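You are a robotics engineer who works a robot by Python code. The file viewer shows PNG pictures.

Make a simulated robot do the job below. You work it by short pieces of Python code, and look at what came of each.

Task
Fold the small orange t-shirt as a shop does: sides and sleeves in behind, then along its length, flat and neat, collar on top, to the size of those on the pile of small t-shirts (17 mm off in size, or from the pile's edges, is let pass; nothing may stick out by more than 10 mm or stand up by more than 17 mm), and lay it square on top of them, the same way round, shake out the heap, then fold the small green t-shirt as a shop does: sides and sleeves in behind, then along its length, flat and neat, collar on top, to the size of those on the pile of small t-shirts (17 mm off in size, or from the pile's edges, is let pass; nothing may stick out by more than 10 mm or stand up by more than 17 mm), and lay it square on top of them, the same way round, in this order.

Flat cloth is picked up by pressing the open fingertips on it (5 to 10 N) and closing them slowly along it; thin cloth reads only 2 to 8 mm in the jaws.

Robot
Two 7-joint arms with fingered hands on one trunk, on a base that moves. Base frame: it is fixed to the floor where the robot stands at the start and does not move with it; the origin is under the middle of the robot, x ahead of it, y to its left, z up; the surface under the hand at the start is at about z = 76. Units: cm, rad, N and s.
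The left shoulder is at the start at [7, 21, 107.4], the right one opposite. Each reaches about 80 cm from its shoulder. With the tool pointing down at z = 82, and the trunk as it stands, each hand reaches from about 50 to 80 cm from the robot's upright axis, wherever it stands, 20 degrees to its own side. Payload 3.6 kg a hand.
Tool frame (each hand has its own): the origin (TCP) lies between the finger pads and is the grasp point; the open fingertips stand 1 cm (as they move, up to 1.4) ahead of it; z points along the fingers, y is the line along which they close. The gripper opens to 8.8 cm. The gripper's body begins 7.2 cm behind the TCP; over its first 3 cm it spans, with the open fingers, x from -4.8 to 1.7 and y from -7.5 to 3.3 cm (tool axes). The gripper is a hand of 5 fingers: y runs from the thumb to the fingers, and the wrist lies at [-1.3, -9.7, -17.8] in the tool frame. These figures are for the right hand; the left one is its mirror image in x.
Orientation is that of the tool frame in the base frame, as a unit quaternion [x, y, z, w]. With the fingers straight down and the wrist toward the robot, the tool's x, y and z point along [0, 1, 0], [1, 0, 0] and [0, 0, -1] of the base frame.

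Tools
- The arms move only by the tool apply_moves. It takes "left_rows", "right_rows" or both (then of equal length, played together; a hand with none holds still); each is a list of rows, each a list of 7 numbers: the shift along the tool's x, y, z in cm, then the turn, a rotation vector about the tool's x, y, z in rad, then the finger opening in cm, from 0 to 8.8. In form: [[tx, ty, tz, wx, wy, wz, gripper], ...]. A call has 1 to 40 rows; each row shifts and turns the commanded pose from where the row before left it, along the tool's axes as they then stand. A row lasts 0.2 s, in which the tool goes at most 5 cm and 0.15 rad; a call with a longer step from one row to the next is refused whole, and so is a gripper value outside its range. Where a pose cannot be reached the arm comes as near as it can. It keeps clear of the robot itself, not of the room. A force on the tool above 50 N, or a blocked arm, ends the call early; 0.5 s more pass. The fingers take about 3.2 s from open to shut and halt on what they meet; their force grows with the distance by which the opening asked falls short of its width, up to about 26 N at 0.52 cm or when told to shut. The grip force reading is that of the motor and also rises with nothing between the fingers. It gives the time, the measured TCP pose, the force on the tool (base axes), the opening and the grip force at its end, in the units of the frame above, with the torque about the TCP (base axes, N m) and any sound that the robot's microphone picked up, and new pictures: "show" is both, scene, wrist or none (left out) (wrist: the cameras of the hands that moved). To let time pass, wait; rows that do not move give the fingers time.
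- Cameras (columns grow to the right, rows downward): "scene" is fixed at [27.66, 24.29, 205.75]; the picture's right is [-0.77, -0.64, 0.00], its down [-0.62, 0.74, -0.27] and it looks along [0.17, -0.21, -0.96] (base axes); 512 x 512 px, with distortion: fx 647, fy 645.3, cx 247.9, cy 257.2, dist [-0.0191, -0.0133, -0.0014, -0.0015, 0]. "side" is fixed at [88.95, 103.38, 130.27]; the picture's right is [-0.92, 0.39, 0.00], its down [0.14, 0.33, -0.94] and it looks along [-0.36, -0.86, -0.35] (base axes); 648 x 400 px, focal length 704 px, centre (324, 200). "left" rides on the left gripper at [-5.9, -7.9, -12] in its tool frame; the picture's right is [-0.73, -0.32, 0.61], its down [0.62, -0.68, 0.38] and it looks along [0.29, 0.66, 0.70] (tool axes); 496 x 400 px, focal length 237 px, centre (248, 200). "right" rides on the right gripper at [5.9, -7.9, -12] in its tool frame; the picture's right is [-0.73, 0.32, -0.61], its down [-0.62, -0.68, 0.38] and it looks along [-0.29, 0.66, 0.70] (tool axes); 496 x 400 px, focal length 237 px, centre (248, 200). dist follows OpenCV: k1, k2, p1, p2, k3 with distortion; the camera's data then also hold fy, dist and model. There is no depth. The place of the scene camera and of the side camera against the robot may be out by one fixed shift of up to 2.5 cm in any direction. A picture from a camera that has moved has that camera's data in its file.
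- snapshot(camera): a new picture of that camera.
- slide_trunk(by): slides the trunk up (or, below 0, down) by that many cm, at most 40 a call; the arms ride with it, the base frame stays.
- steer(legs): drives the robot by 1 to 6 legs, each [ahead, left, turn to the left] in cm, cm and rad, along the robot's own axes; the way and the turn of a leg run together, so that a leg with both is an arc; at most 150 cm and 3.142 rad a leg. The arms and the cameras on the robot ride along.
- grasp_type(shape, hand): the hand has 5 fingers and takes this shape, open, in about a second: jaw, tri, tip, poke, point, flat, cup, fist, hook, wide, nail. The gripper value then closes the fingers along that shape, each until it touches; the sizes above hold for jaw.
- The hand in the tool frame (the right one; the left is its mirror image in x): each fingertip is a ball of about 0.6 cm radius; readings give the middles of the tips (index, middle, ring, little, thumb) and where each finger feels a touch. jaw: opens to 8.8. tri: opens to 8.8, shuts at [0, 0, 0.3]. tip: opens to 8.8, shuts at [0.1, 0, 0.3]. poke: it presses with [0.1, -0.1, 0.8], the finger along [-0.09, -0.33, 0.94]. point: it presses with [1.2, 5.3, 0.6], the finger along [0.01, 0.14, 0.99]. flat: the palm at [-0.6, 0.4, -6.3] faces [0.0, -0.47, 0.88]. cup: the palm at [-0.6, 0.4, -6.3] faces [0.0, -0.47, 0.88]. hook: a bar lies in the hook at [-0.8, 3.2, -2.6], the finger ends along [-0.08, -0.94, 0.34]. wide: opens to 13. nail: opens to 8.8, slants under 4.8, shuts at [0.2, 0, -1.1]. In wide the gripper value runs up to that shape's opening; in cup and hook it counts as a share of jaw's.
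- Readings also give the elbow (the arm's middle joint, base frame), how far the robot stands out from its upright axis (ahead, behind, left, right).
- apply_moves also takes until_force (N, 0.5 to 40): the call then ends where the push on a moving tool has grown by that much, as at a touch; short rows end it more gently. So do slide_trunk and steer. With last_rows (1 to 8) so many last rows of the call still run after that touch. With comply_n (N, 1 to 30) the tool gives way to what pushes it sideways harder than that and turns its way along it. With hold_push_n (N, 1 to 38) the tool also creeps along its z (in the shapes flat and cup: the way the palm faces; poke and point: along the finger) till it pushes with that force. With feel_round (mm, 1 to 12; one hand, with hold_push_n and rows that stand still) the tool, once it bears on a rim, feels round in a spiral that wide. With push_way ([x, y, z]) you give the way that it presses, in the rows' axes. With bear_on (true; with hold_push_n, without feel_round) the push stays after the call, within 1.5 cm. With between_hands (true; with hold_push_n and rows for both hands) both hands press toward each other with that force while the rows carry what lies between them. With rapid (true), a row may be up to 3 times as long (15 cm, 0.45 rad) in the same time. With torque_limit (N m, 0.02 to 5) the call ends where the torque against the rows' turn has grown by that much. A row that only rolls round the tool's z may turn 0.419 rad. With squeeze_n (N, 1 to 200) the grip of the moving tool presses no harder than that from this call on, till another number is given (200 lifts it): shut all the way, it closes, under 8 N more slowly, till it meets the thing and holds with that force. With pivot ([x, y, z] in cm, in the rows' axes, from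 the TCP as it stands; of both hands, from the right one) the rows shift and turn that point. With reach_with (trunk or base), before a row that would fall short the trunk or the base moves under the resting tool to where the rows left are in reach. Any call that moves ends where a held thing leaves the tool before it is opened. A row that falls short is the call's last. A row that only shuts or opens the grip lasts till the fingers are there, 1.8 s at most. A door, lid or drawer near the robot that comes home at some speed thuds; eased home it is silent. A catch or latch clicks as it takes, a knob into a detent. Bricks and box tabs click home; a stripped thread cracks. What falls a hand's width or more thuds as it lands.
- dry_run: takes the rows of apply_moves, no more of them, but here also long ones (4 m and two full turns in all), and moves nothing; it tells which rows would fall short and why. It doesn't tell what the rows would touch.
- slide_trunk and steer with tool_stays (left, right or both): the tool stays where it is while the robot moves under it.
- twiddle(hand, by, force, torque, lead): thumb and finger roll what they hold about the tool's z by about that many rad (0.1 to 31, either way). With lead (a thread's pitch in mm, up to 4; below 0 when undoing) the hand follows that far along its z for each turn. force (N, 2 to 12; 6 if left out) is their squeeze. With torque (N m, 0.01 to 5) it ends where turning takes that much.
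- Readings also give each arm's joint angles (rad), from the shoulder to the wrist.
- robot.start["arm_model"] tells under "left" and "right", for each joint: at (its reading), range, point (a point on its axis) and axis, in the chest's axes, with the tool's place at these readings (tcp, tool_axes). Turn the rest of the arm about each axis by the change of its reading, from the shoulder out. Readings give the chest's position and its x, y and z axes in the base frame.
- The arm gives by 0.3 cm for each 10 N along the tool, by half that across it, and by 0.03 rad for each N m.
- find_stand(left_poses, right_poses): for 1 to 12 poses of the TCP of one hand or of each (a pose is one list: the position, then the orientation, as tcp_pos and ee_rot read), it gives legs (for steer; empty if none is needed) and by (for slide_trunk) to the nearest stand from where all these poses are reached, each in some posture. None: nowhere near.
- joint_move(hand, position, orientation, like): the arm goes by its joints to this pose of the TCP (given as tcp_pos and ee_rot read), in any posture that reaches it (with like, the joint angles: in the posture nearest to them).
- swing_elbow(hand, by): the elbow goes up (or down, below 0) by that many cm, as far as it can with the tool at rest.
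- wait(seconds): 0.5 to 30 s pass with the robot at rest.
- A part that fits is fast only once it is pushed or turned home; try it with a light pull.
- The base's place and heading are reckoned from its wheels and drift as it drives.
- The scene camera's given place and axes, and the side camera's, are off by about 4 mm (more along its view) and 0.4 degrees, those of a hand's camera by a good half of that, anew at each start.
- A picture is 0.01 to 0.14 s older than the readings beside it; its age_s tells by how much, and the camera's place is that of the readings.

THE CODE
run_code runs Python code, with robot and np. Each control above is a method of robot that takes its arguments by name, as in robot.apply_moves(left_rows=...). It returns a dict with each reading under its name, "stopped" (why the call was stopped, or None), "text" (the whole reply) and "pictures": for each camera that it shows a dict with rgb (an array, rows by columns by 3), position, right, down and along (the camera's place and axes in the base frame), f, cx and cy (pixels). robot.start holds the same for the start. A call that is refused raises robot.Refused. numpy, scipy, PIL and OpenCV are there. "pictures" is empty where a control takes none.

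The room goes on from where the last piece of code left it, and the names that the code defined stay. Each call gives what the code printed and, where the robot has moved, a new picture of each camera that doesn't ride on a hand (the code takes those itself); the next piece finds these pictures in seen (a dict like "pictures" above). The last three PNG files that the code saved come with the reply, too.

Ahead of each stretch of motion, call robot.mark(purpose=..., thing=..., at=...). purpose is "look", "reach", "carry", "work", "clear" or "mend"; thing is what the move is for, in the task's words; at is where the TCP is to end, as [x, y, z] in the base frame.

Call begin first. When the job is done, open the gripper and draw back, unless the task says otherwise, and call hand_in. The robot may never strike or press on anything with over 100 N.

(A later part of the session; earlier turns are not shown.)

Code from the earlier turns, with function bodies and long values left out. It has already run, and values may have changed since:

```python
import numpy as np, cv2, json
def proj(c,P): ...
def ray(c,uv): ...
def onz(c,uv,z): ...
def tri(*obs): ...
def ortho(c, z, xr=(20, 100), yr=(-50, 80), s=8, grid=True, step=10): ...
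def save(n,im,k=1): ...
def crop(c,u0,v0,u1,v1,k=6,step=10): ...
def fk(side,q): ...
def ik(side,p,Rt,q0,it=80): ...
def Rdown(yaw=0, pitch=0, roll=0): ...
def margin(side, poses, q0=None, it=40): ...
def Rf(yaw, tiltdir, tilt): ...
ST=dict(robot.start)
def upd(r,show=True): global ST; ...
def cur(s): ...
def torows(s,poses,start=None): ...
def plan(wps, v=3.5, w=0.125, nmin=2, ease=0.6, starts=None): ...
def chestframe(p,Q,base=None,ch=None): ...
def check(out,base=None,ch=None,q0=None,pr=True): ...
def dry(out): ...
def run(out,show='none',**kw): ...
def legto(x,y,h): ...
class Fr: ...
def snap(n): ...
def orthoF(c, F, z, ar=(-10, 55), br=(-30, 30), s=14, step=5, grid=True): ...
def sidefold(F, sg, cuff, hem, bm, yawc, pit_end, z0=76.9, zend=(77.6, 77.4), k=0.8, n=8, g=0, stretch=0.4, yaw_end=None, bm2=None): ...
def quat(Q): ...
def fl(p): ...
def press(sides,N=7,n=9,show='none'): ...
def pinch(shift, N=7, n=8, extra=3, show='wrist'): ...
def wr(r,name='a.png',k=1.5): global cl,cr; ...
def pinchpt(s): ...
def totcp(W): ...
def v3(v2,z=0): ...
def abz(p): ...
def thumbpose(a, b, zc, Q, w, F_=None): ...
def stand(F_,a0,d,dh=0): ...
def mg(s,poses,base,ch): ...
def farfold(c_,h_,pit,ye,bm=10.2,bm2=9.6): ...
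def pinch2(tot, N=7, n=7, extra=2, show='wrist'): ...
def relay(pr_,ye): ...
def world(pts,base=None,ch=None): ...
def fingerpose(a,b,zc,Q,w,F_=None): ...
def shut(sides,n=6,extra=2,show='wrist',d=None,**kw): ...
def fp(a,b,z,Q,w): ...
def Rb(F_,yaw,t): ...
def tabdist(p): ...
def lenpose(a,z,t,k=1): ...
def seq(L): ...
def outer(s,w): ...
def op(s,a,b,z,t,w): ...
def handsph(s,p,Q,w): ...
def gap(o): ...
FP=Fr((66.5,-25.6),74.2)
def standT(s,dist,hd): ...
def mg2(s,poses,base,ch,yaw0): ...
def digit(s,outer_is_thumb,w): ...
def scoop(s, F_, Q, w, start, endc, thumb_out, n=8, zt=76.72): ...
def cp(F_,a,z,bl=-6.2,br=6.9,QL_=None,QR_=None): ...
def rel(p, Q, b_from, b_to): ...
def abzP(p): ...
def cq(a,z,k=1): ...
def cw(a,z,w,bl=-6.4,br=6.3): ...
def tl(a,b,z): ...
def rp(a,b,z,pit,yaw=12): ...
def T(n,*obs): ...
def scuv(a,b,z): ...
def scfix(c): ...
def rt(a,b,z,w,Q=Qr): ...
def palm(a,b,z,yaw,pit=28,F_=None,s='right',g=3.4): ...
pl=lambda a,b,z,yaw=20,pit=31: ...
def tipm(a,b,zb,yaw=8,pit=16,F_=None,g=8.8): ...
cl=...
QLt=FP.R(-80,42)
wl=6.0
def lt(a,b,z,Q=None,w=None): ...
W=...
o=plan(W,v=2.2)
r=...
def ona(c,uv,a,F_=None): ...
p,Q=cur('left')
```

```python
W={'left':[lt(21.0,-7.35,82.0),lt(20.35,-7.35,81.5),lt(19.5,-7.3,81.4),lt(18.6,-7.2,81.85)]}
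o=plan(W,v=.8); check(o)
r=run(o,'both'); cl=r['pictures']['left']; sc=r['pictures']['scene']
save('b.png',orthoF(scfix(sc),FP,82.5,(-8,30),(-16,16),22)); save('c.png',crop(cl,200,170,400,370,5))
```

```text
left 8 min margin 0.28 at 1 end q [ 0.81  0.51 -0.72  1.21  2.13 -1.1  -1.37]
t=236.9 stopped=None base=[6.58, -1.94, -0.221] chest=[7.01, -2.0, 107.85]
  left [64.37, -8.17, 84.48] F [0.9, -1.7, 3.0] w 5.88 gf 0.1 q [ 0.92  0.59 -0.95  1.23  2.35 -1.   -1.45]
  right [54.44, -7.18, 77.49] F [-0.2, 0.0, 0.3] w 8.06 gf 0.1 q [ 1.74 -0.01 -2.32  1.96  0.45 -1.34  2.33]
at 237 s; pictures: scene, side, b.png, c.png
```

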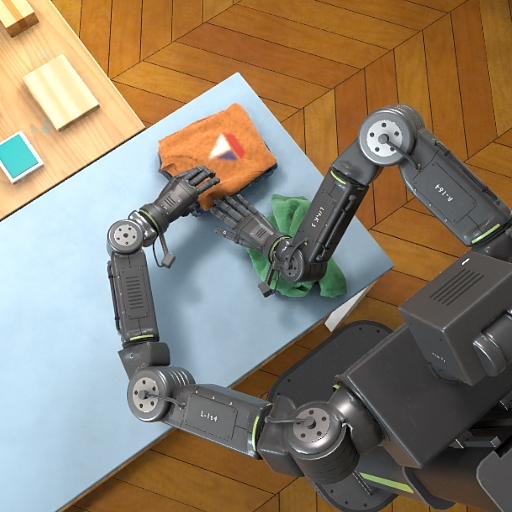

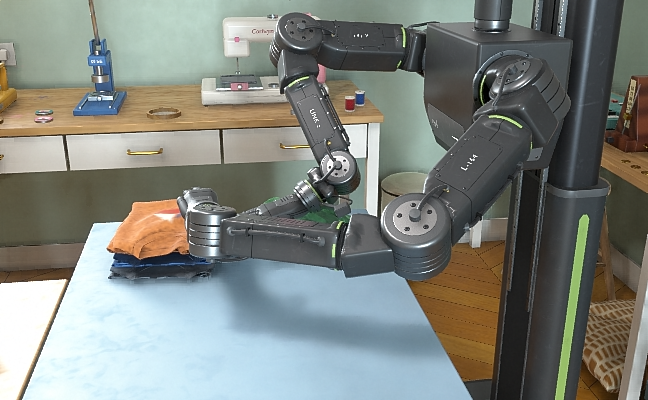

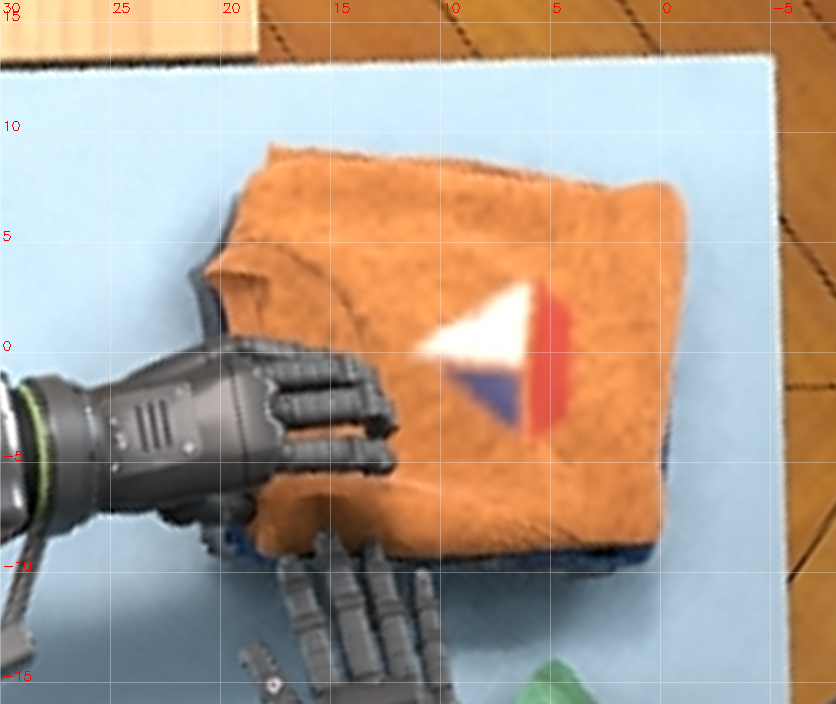

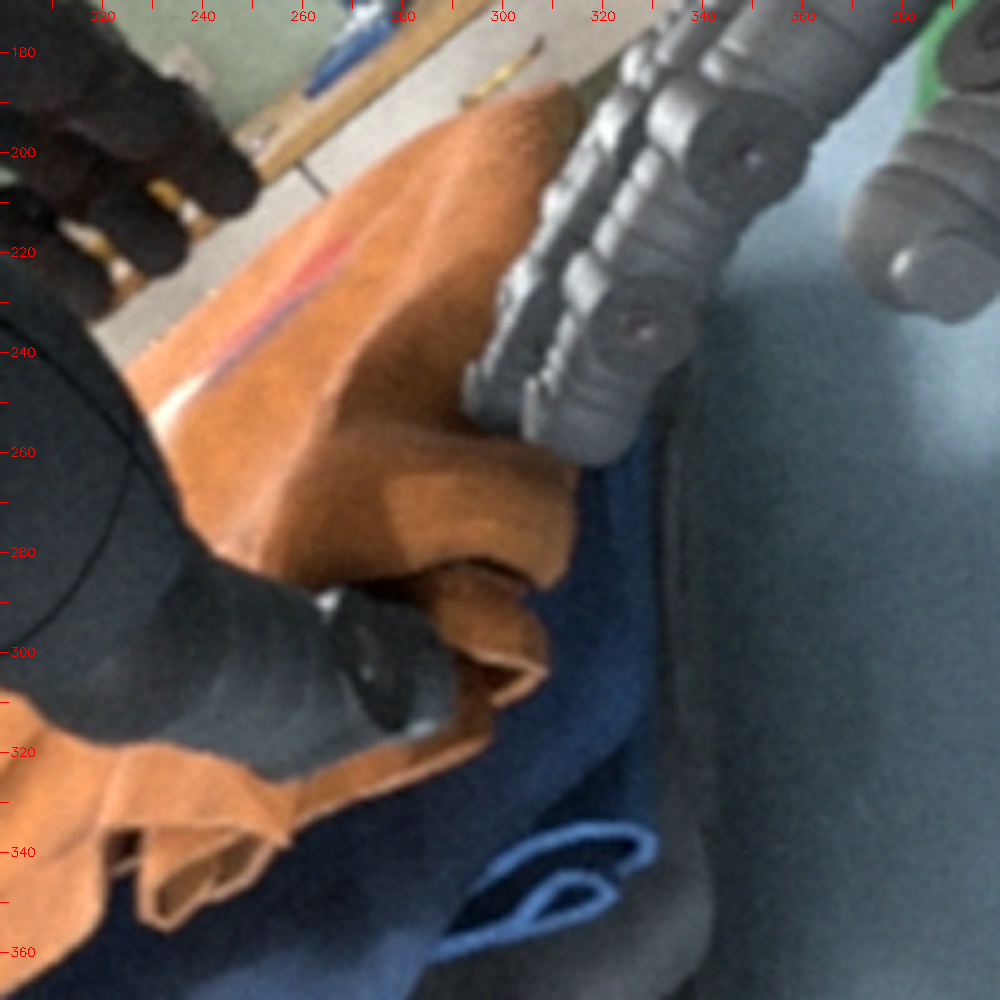

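```python
for q in ((18.6,-7.2,81.85),(17.9,-7.1,82.1),(18.2,-7.1,82.45),(19.2,-7.2,82.65),(18.3,-8.0,82.0),(18,-9,81.5),(19,-8.2,81.2)):
    print(q,proj(cl,FP.P(*q)[None])[0].round(1))
s2=scfix(sc)
im=orthoF(s2,FP,82,(13,25),(-13,-1),70,step=1); save('b.png',im)
cr=snap('right'); save('a.png',crop(cr,220,60,360,200,7))
save('c.png',crop(cl,235,250,325,340,11,5))
```

```text
(18.6, -7.2, 81.85) [280.9 297.9]
(17.9, -7.1, 82.1) [278.8 286.9]
(18.2, -7.1, 82.45) [273.8 286.1]
(19.2, -7.2, 82.65) [269.1 295.4]
(18.3, -8.0, 82.0) [290.9 286.5]
(18, -9, 81.5) [311.7 281.8]
(19, -8.2, 81.2) [302.1 304.9]
at 237 s; pictures: b.png, a.png, c.png
```

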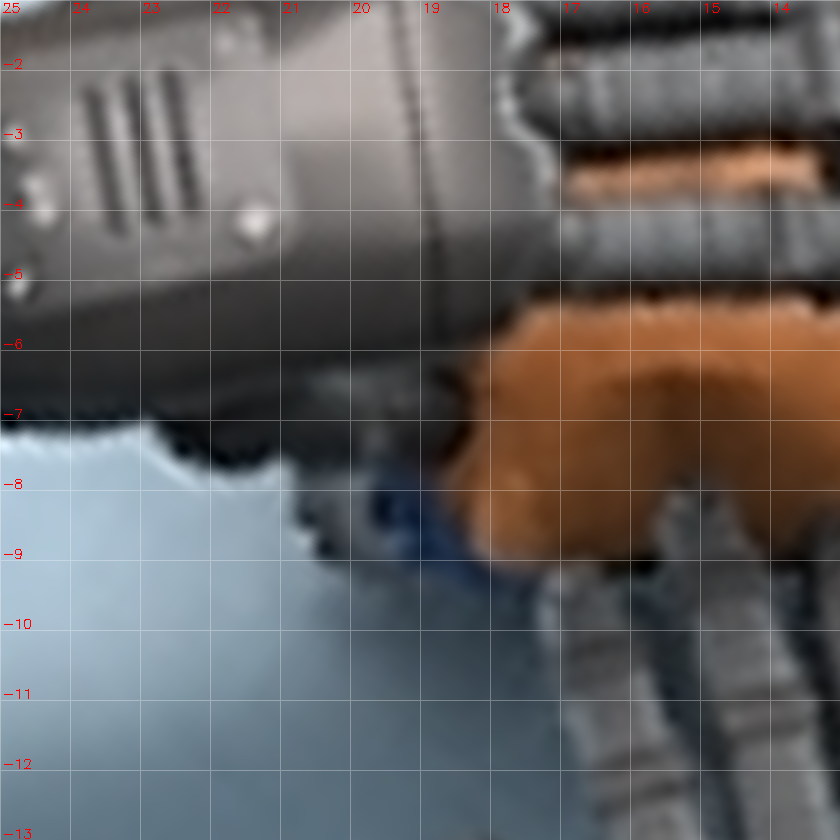

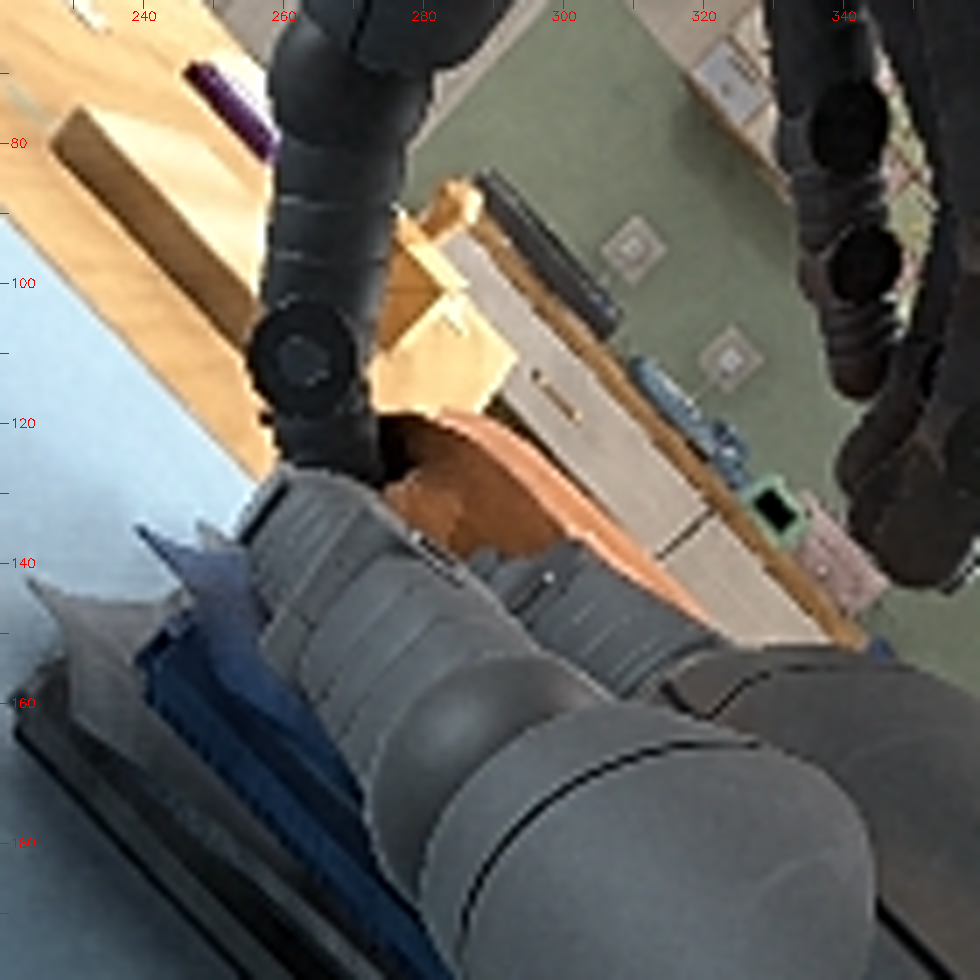

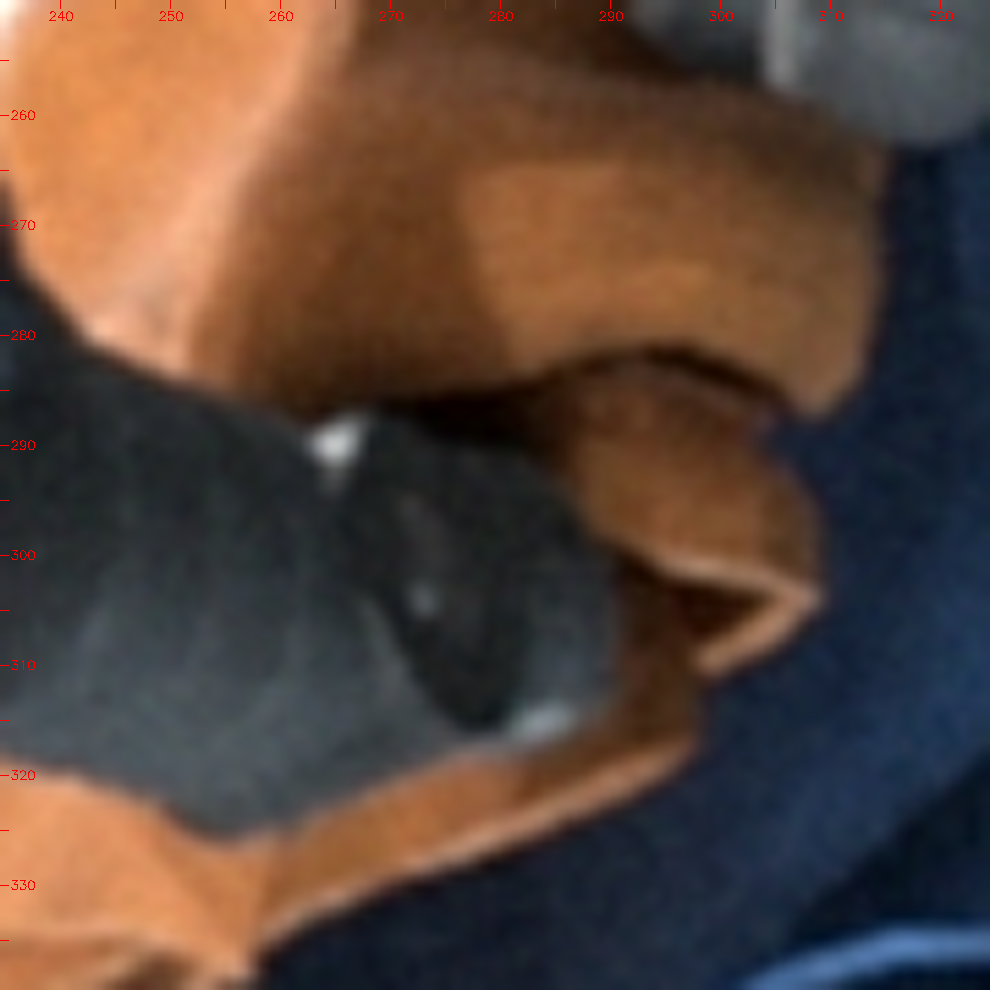

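```python
W={'left':[lt(18.75,-7.1,82.6),lt(18.1,-7.0,82.5),lt(17.3,-6.9,82.2)],'right':[tipm(15,-9.2,81.6,11,20),tipm(15,-10,81.8,11,20),tipm(14.8,-11,82.0,11,20)]}
o=plan(W,v=.8); print(gap(o).min())
r=run(o,'both'); cl=r['pictures']['left']; cr=r['pictures']['right']; sc=r['pictures']['scene']
save('b.png',orthoF(scfix(sc),FP,82,(10,26),(-13,3),50,step=1)); save('c.png',crop(cl,200,170,400,370,5)); save('a.png',crop(cr,220,60,360,200,7))
```

```text
3.9613528614055746
t=238.6 stopped=None base=[6.58, -1.94, -0.221] chest=[7.01, -1.99, 107.82]
  left [64.35, -9.64, 84.78] F [1.7, -1.0, 3.9] w 5.88 gf 0.1 q [ 0.95  0.57 -0.99  1.22  2.36 -0.97 -1.44]
  right [52.19, -6.84, 78.03] F [1.0, -0.1, 0.3] w 8.06 gf 0.1 q [ 1.76 -0.02 -2.31  2.03  0.46 -1.41  2.37]
at 239 s; pictures: scene, side, b.png, c.png, a.png
```

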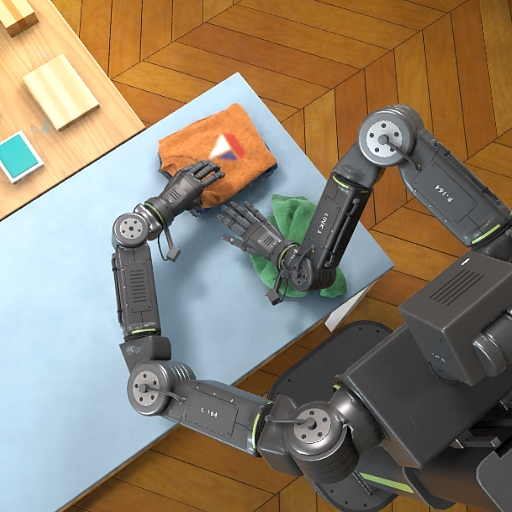

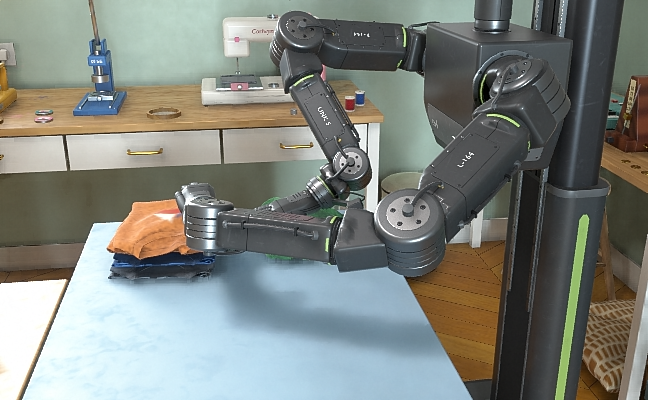

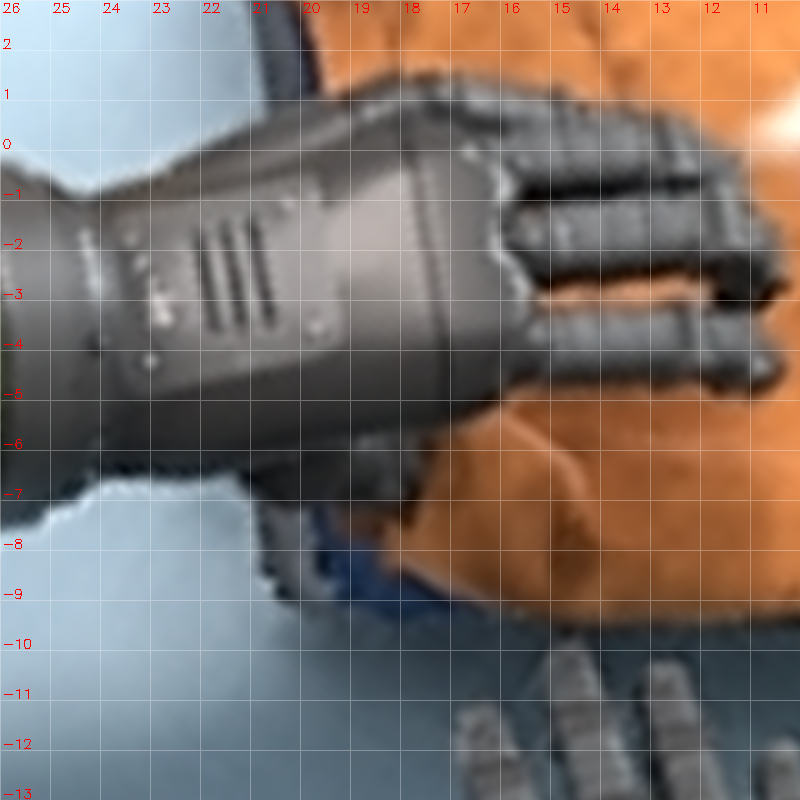

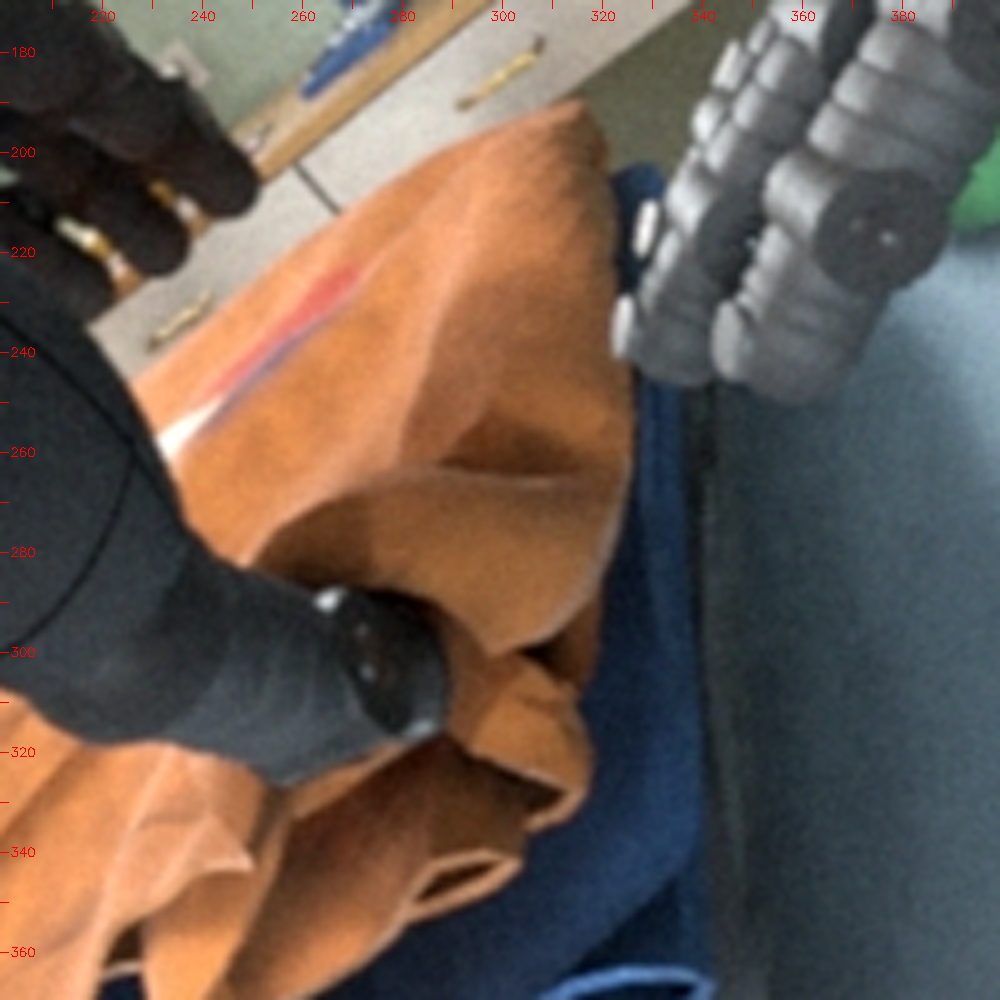

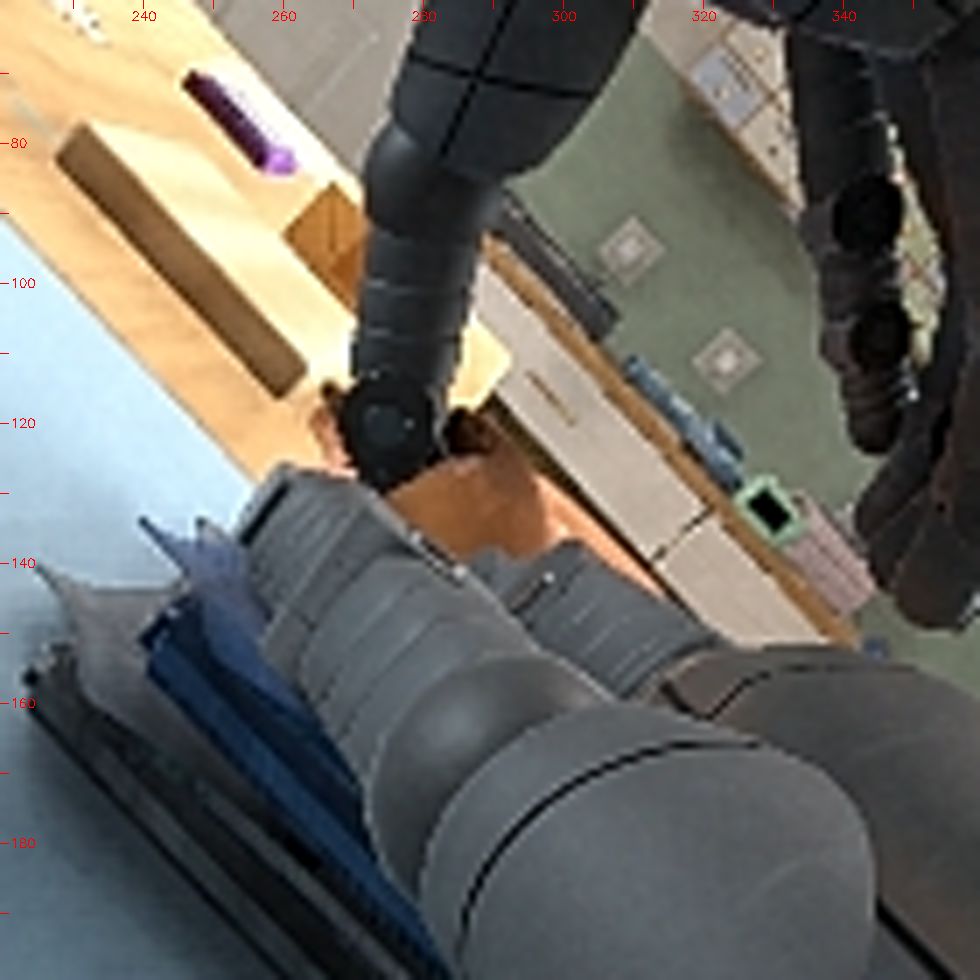

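```python
W={'left':[lt(18.3,-7.0,82.2),lt(19.3,-7.2,81.9),lt(20.4,-7.4,81.9),lt(21.8,-7.9,82.1)],'right':[tipm(14.4,-11.5,83,13,19),tipm(12,-12,86,17,15),tipm(8,-12,89,22,10),tipm(4,-11,91,26,6)]}
o=plan(W,v=2.0); check(o); print(gap(o).min()); r=dry(o)
r=run(o,'both'); cl=r['pictures']['left']; cr=r['pictures']['right']; sc=r['pictures']['scene']
save('b.png',orthoF(scfix(sc),FP,81.5,(-4,26),(-13,12),30,step=5)); save('c.png',crop(cl,170,150,390,370,5)); save('a.png',cr['rgb'],2.2)
```

```text
left 11 min margin 0.27 at 10 end q [ 0.8   0.58 -0.72  1.23  2.19 -1.14 -1.39]
right 11 min margin 0.07 at 0 end q [ 1.81  0.83 -1.91  2.36  0.81 -1.09  1.38]
5.929505060665639
every row is in reach
left fingertips at the last pose, as now bent (base frame): [[63.8, -7.7, 86.8], [65.3, -7.9, 86.8], [66.6, -8.0, 87.1], [67.9, -7.3, 87.8], [64.9, -2.3, 82.0]]
right fingertips at the last pose, as now bent (base frame): [[55.8, -17.1, 92.0], [57.0, -18.8, 91.7], [56.6, -20.7, 91.9], [55.1, -22.9, 93.0], [51.9, -15.3, 93.6]]
t=242.0 stopped=None base=[6.58, -1.94, -0.221] chest=[6.97, -2.07, 107.79]
  left [64.56, -4.96, 84.65] F [0.7, -1.6, 3.3] w 5.88 gf 0.1 q [ 0.91  0.66 -0.94  1.24  2.39 -1.05 -1.48]
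  right [48.28, -19.44, 89.17] F [0.7, 0.1, 0.2] w 8.06 gf 0.1 q [ 2.11  0.72 -2.22  2.37  0.8  -0.92  1.58]
at 242 s; pictures: scene, side, b.png, c.png, a.png
```

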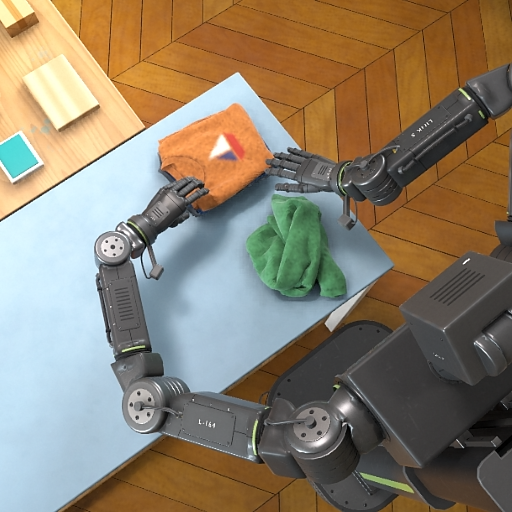

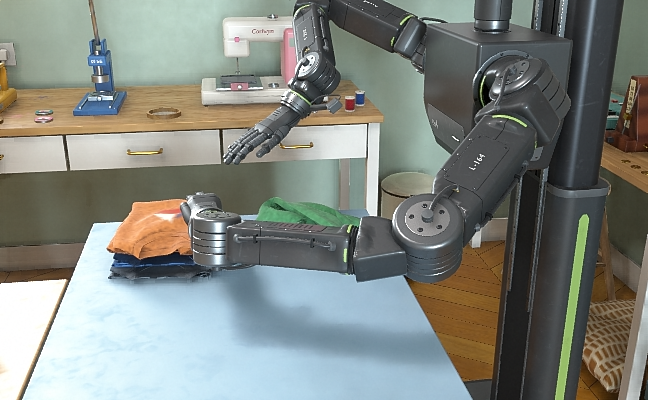

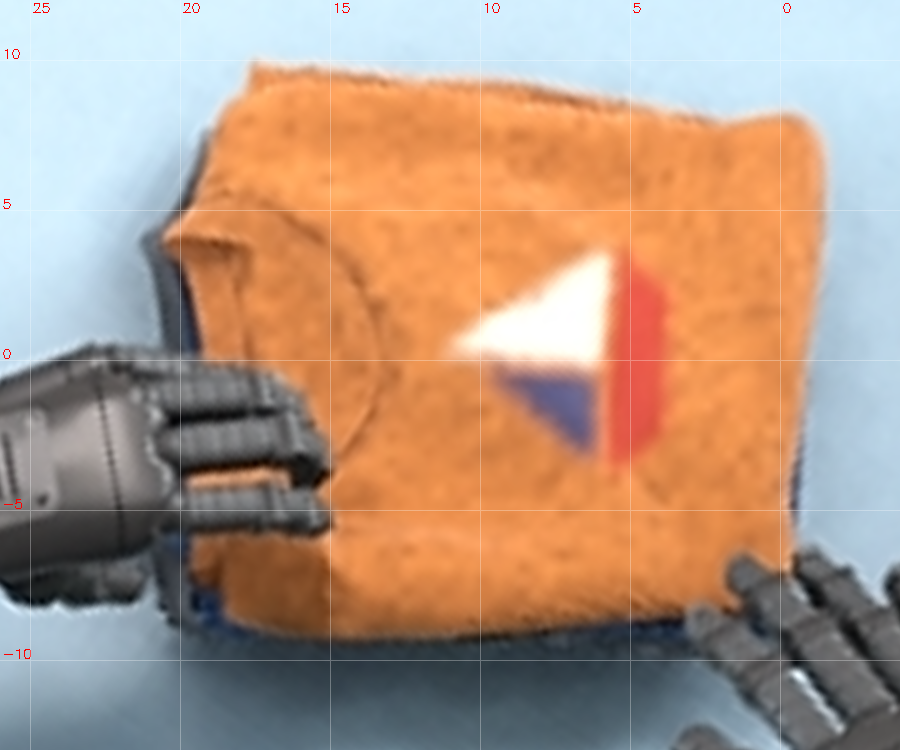

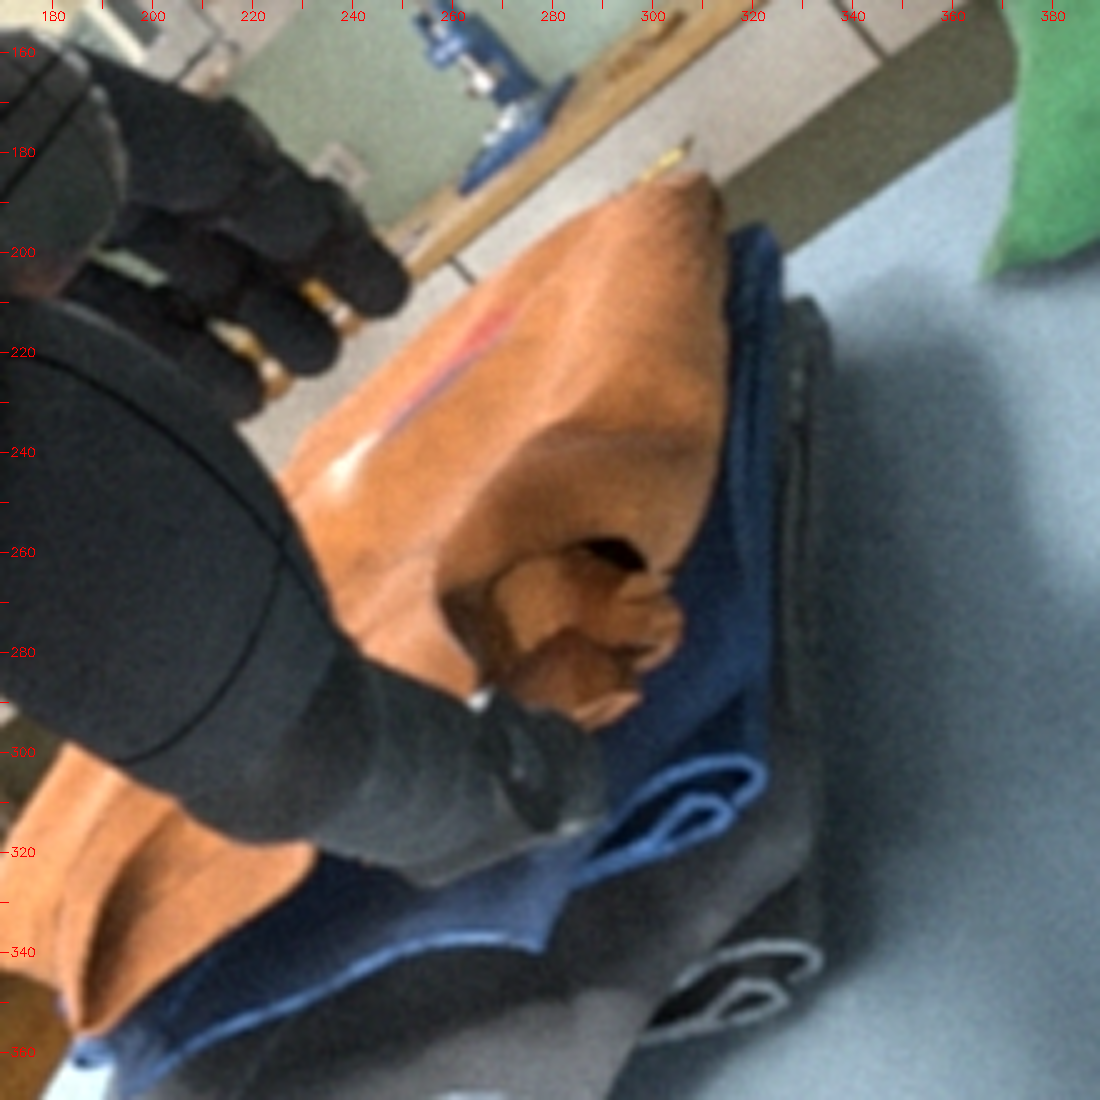

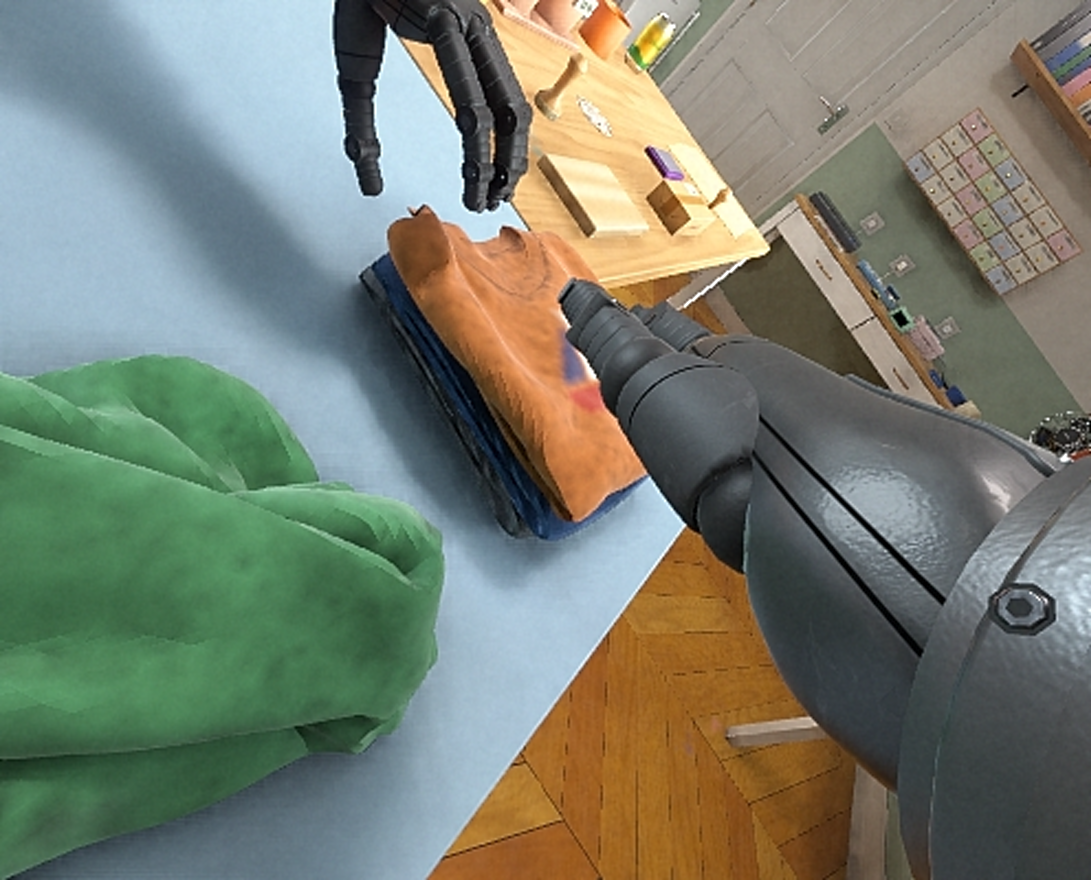

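```python
save('a.png',crop(cr,165,80,285,200,9))
sd=snap('side'); save('b.png',crop(sd,90,185,250,290,7))
save('c.png',crop(sc,150,130,230,215,11))
```

```text
at 242 s; pictures: a.png, b.png, c.png
```

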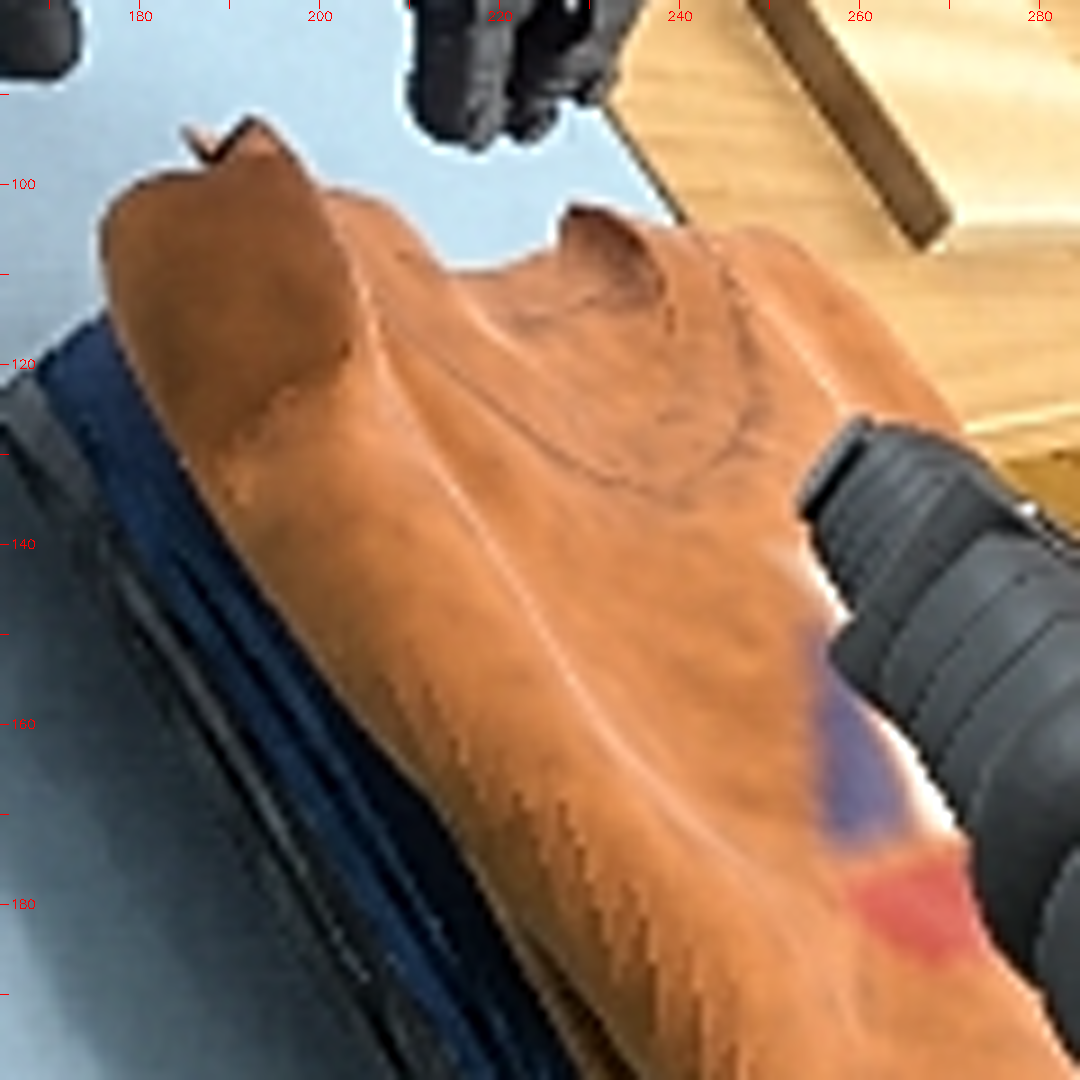

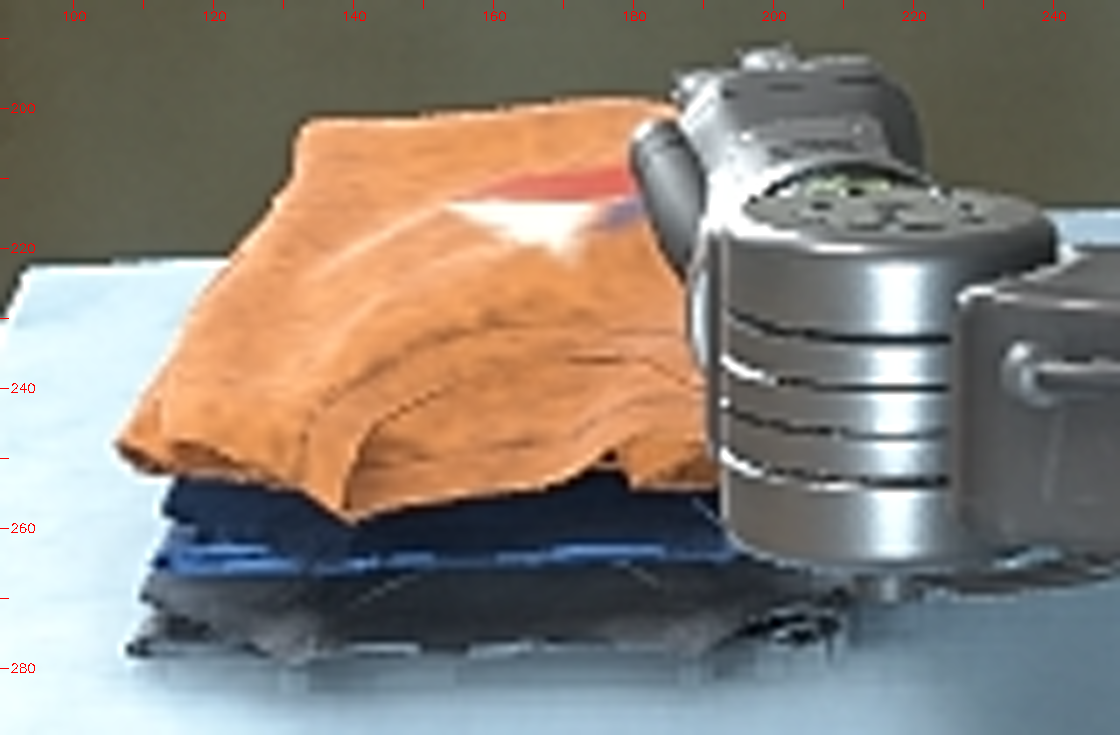

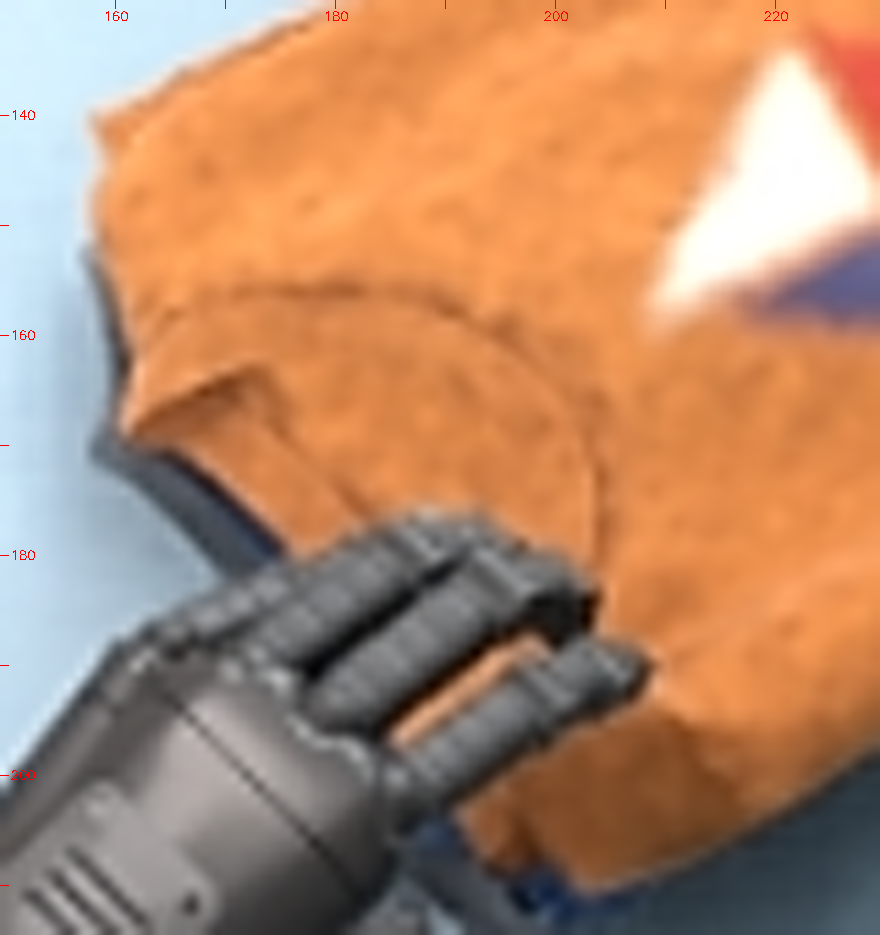

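```python
s2=scfix(sc)
T('far neck',(cr,(228,102.5)),(s2,(160.5,168.5)))
T('far neck L',(cr,(228,102.5)),(cl,(186,356)))
T('front band low',(cr,(241,135)),(s2,(204,174)))
T('shoulder peak',(cr,(193,92.5)),(cl,(258,266)))
T('neck pt near',(cr,(185,94)),(cl,(268,292)))
T('ridge kink',(cr,(204,117)),(cl,(277,236)))
for uv in ((215,110),(222,108),(208,102)): print(uv,ona(cr,uv,19.2).round(1))
for uv in ((152,255),(165,254),(176,249.5),(140,258.5)): print('side',uv,ona(sd,uv,19.2).round(1), ona(sd,uv,20.4).round(1))
for yaw in (45,60,70,80):
  for pit in (0,8):
    Q=FP.R(yaw,pit)
    W={'right':[(FP.P(12,-4,90),FP.R((yaw+26)/2,5),5),(FP.P(17,0,85),Q,2.6),(FP.P(17,0,81.9),Q,2.6),(FP.P(16.3,0,88),Q,0)]}
    o=plan(W); m,q=check(o,pr=False)['right']; print(yaw,pit,m.min().round(2),m[-5:].min().round(2))
```

```text
far neck [20.46  4.47 80.65] [0.04 0.04]
far neck L [20.49  4.44 80.55] [0.07 0.07]
front band low [13.28 -1.95 82.66] [0.82 0.82]
shoulder peak [19.31 -6.43 83.38] [0.06 0.06]
neck pt near [20.3  -6.3  81.99] [0.13 0.13]
ridge kink [15.65 -7.1  83.22] [0.07 0.07]
(215, 110) [19.2  0.3 80.3]
(222, 108) [19.2  1.6 80.8]
(208, 102) [19.2 -2.6 82. ]
side (152, 255) [19.2  2.1 79.3] [20.4  1.9 79.8]
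side (165, 254) [19.2 -0.1 79.4] [20.4 -0.2 79.9]
side (176, 249.5) [19.2 -2.  80.1] [20.4 -2.1 80.6]
side (140, 258.5) [19.2  4.1 78.8] [20.4  3.9 79.3]
45 0 0.22 0.48
45 8 0.22 0.59
60 0 0.22 0.46
60 8 0.22 0.57
70 0 0.22 0.4
70 8 0.22 0.49
80 0 0.22 0.29
80 8 0.22 0.38
at 242 s; pictures: none, as the robot has not moved
```

```python
W={'right':[tipm(9,0,91,18,-4),tipm(14.5,9.5,86.5,10,-14),tipm(15.4,11.0,83.5,8,-16),tipm(15.5,10.8,81.1,8,-16)],
   'left':[(FP.P(25,-5,86.5),FP.R(-75,36),5.2),(FP.P(28,0,87.5),FP.R(-68,28),4.4),(FP.P(29.5,4,87.5),FP.R(-62,24),3.8),(FP.P(30,6,87.5),FP.R(-58,22),3.5)]}
o=plan(W,v=3); check(o); print(gap(o).round(1)); r=dry(o)
```

```text
right 13 min margin 0.10 at 11 end q [ 1.49 -0.3  -1.72  0.24  1.5  -1.14  0.51]
left 13 min margin 0.26 at 4 end q [ 1.32  0.42 -1.04  0.47  2.07 -1.14 -1.31]
[12.7 12.4 12.1 11.9 11.6 11.2 10.5 10.   9.8  9.3  9.2  9.3  9.7]
every row is in reach
left fingertips at the last pose, as now bent (base frame): [[81.0, -1.8, 88.6], [82.4, -1.4, 88.6], [83.6, -1.0, 88.9], [84.7, -0.2, 89.8], [79.5, 4.9, 86.0]]
right fingertips at the last pose, as now bent (base frame): [[80.7, -11.8, 82.3], [81.1, -13.7, 81.7], [80.3, -15.4, 82.2], [78.7, -17.1, 83.8], [78.3, -9.0, 85.0]]
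at 242 s; pictures: scene, side
```

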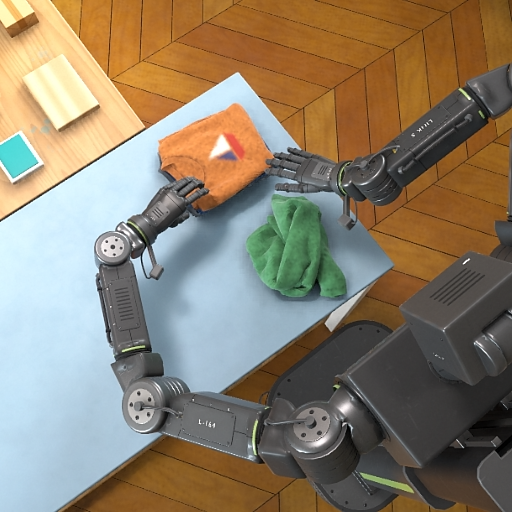

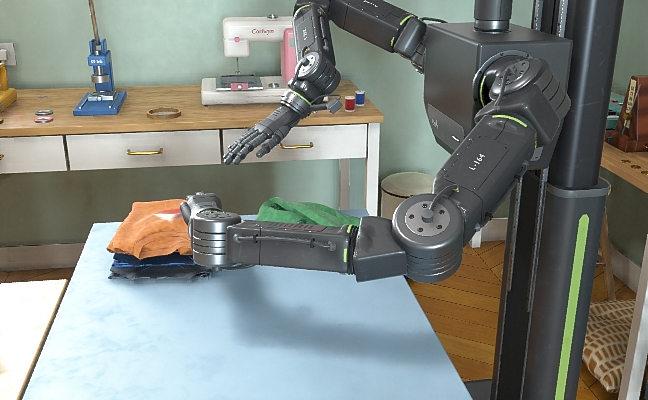

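```python
W['right']=[tipm(9,0,91,18,-3),tipm(14.5,9.3,86.5,10,-11),tipm(15.4,10.8,83.5,8,-13),tipm(15.5,10.6,81.15,8,-13)]
o=plan(W,v=3); check(o)
robot.mark(purpose='mend',thing='small orange t-shirt (roll the far side in)',at=fl(o['right'][-1][0]))
r=run(o,'both'); cl=r['pictures']['left']; cr=r['pictures']['right']; sc=r['pictures']['scene']
save('a.png',np.hstack([cl['rgb'],cr['rgb']]),1.6); save('c.png',crop(cl,270,60,470,260,5))
p,Q=cur('right'); print([abzP(p+Q@np.array(t)).round(1) for t in ST['right_fingertips']])
```

```text
right 13 min margin 0.22 at 0 end q [ 1.52 -0.15 -1.77  0.58  1.43 -1.09  0.72]
left 13 min margin 0.26 at 4 end q [ 1.32  0.42 -1.04  0.47  2.07 -1.14 -1.31]
t=246.1 stopped=None base=[6.58, -1.94, -0.221] chest=[7.11, -2.0, 107.87]
  left [80.48, 1.67, 87.49] F [0.8, -0.3, 1.9] w 3.43 gf 0.0 q [ 1.32  0.44 -1.08  0.53  2.09 -1.11 -1.29]
  right [72.03, -11.62, 82.11] F [1.1, 0.4, -0.1] w 8.06 gf 0.0 q [ 1.52 -0.13 -1.78  0.62  1.42 -1.1   0.76]
[array([17. ,  9.7, 82.4]), array([15.4, 10.6, 81.8]), array([13.4, 10.2, 82.2]), array([11.3,  9.1, 83.7]), array([19.1,  6.4, 84.9])]
at 246 s; pictures: scene, side, a.png, c.png
```

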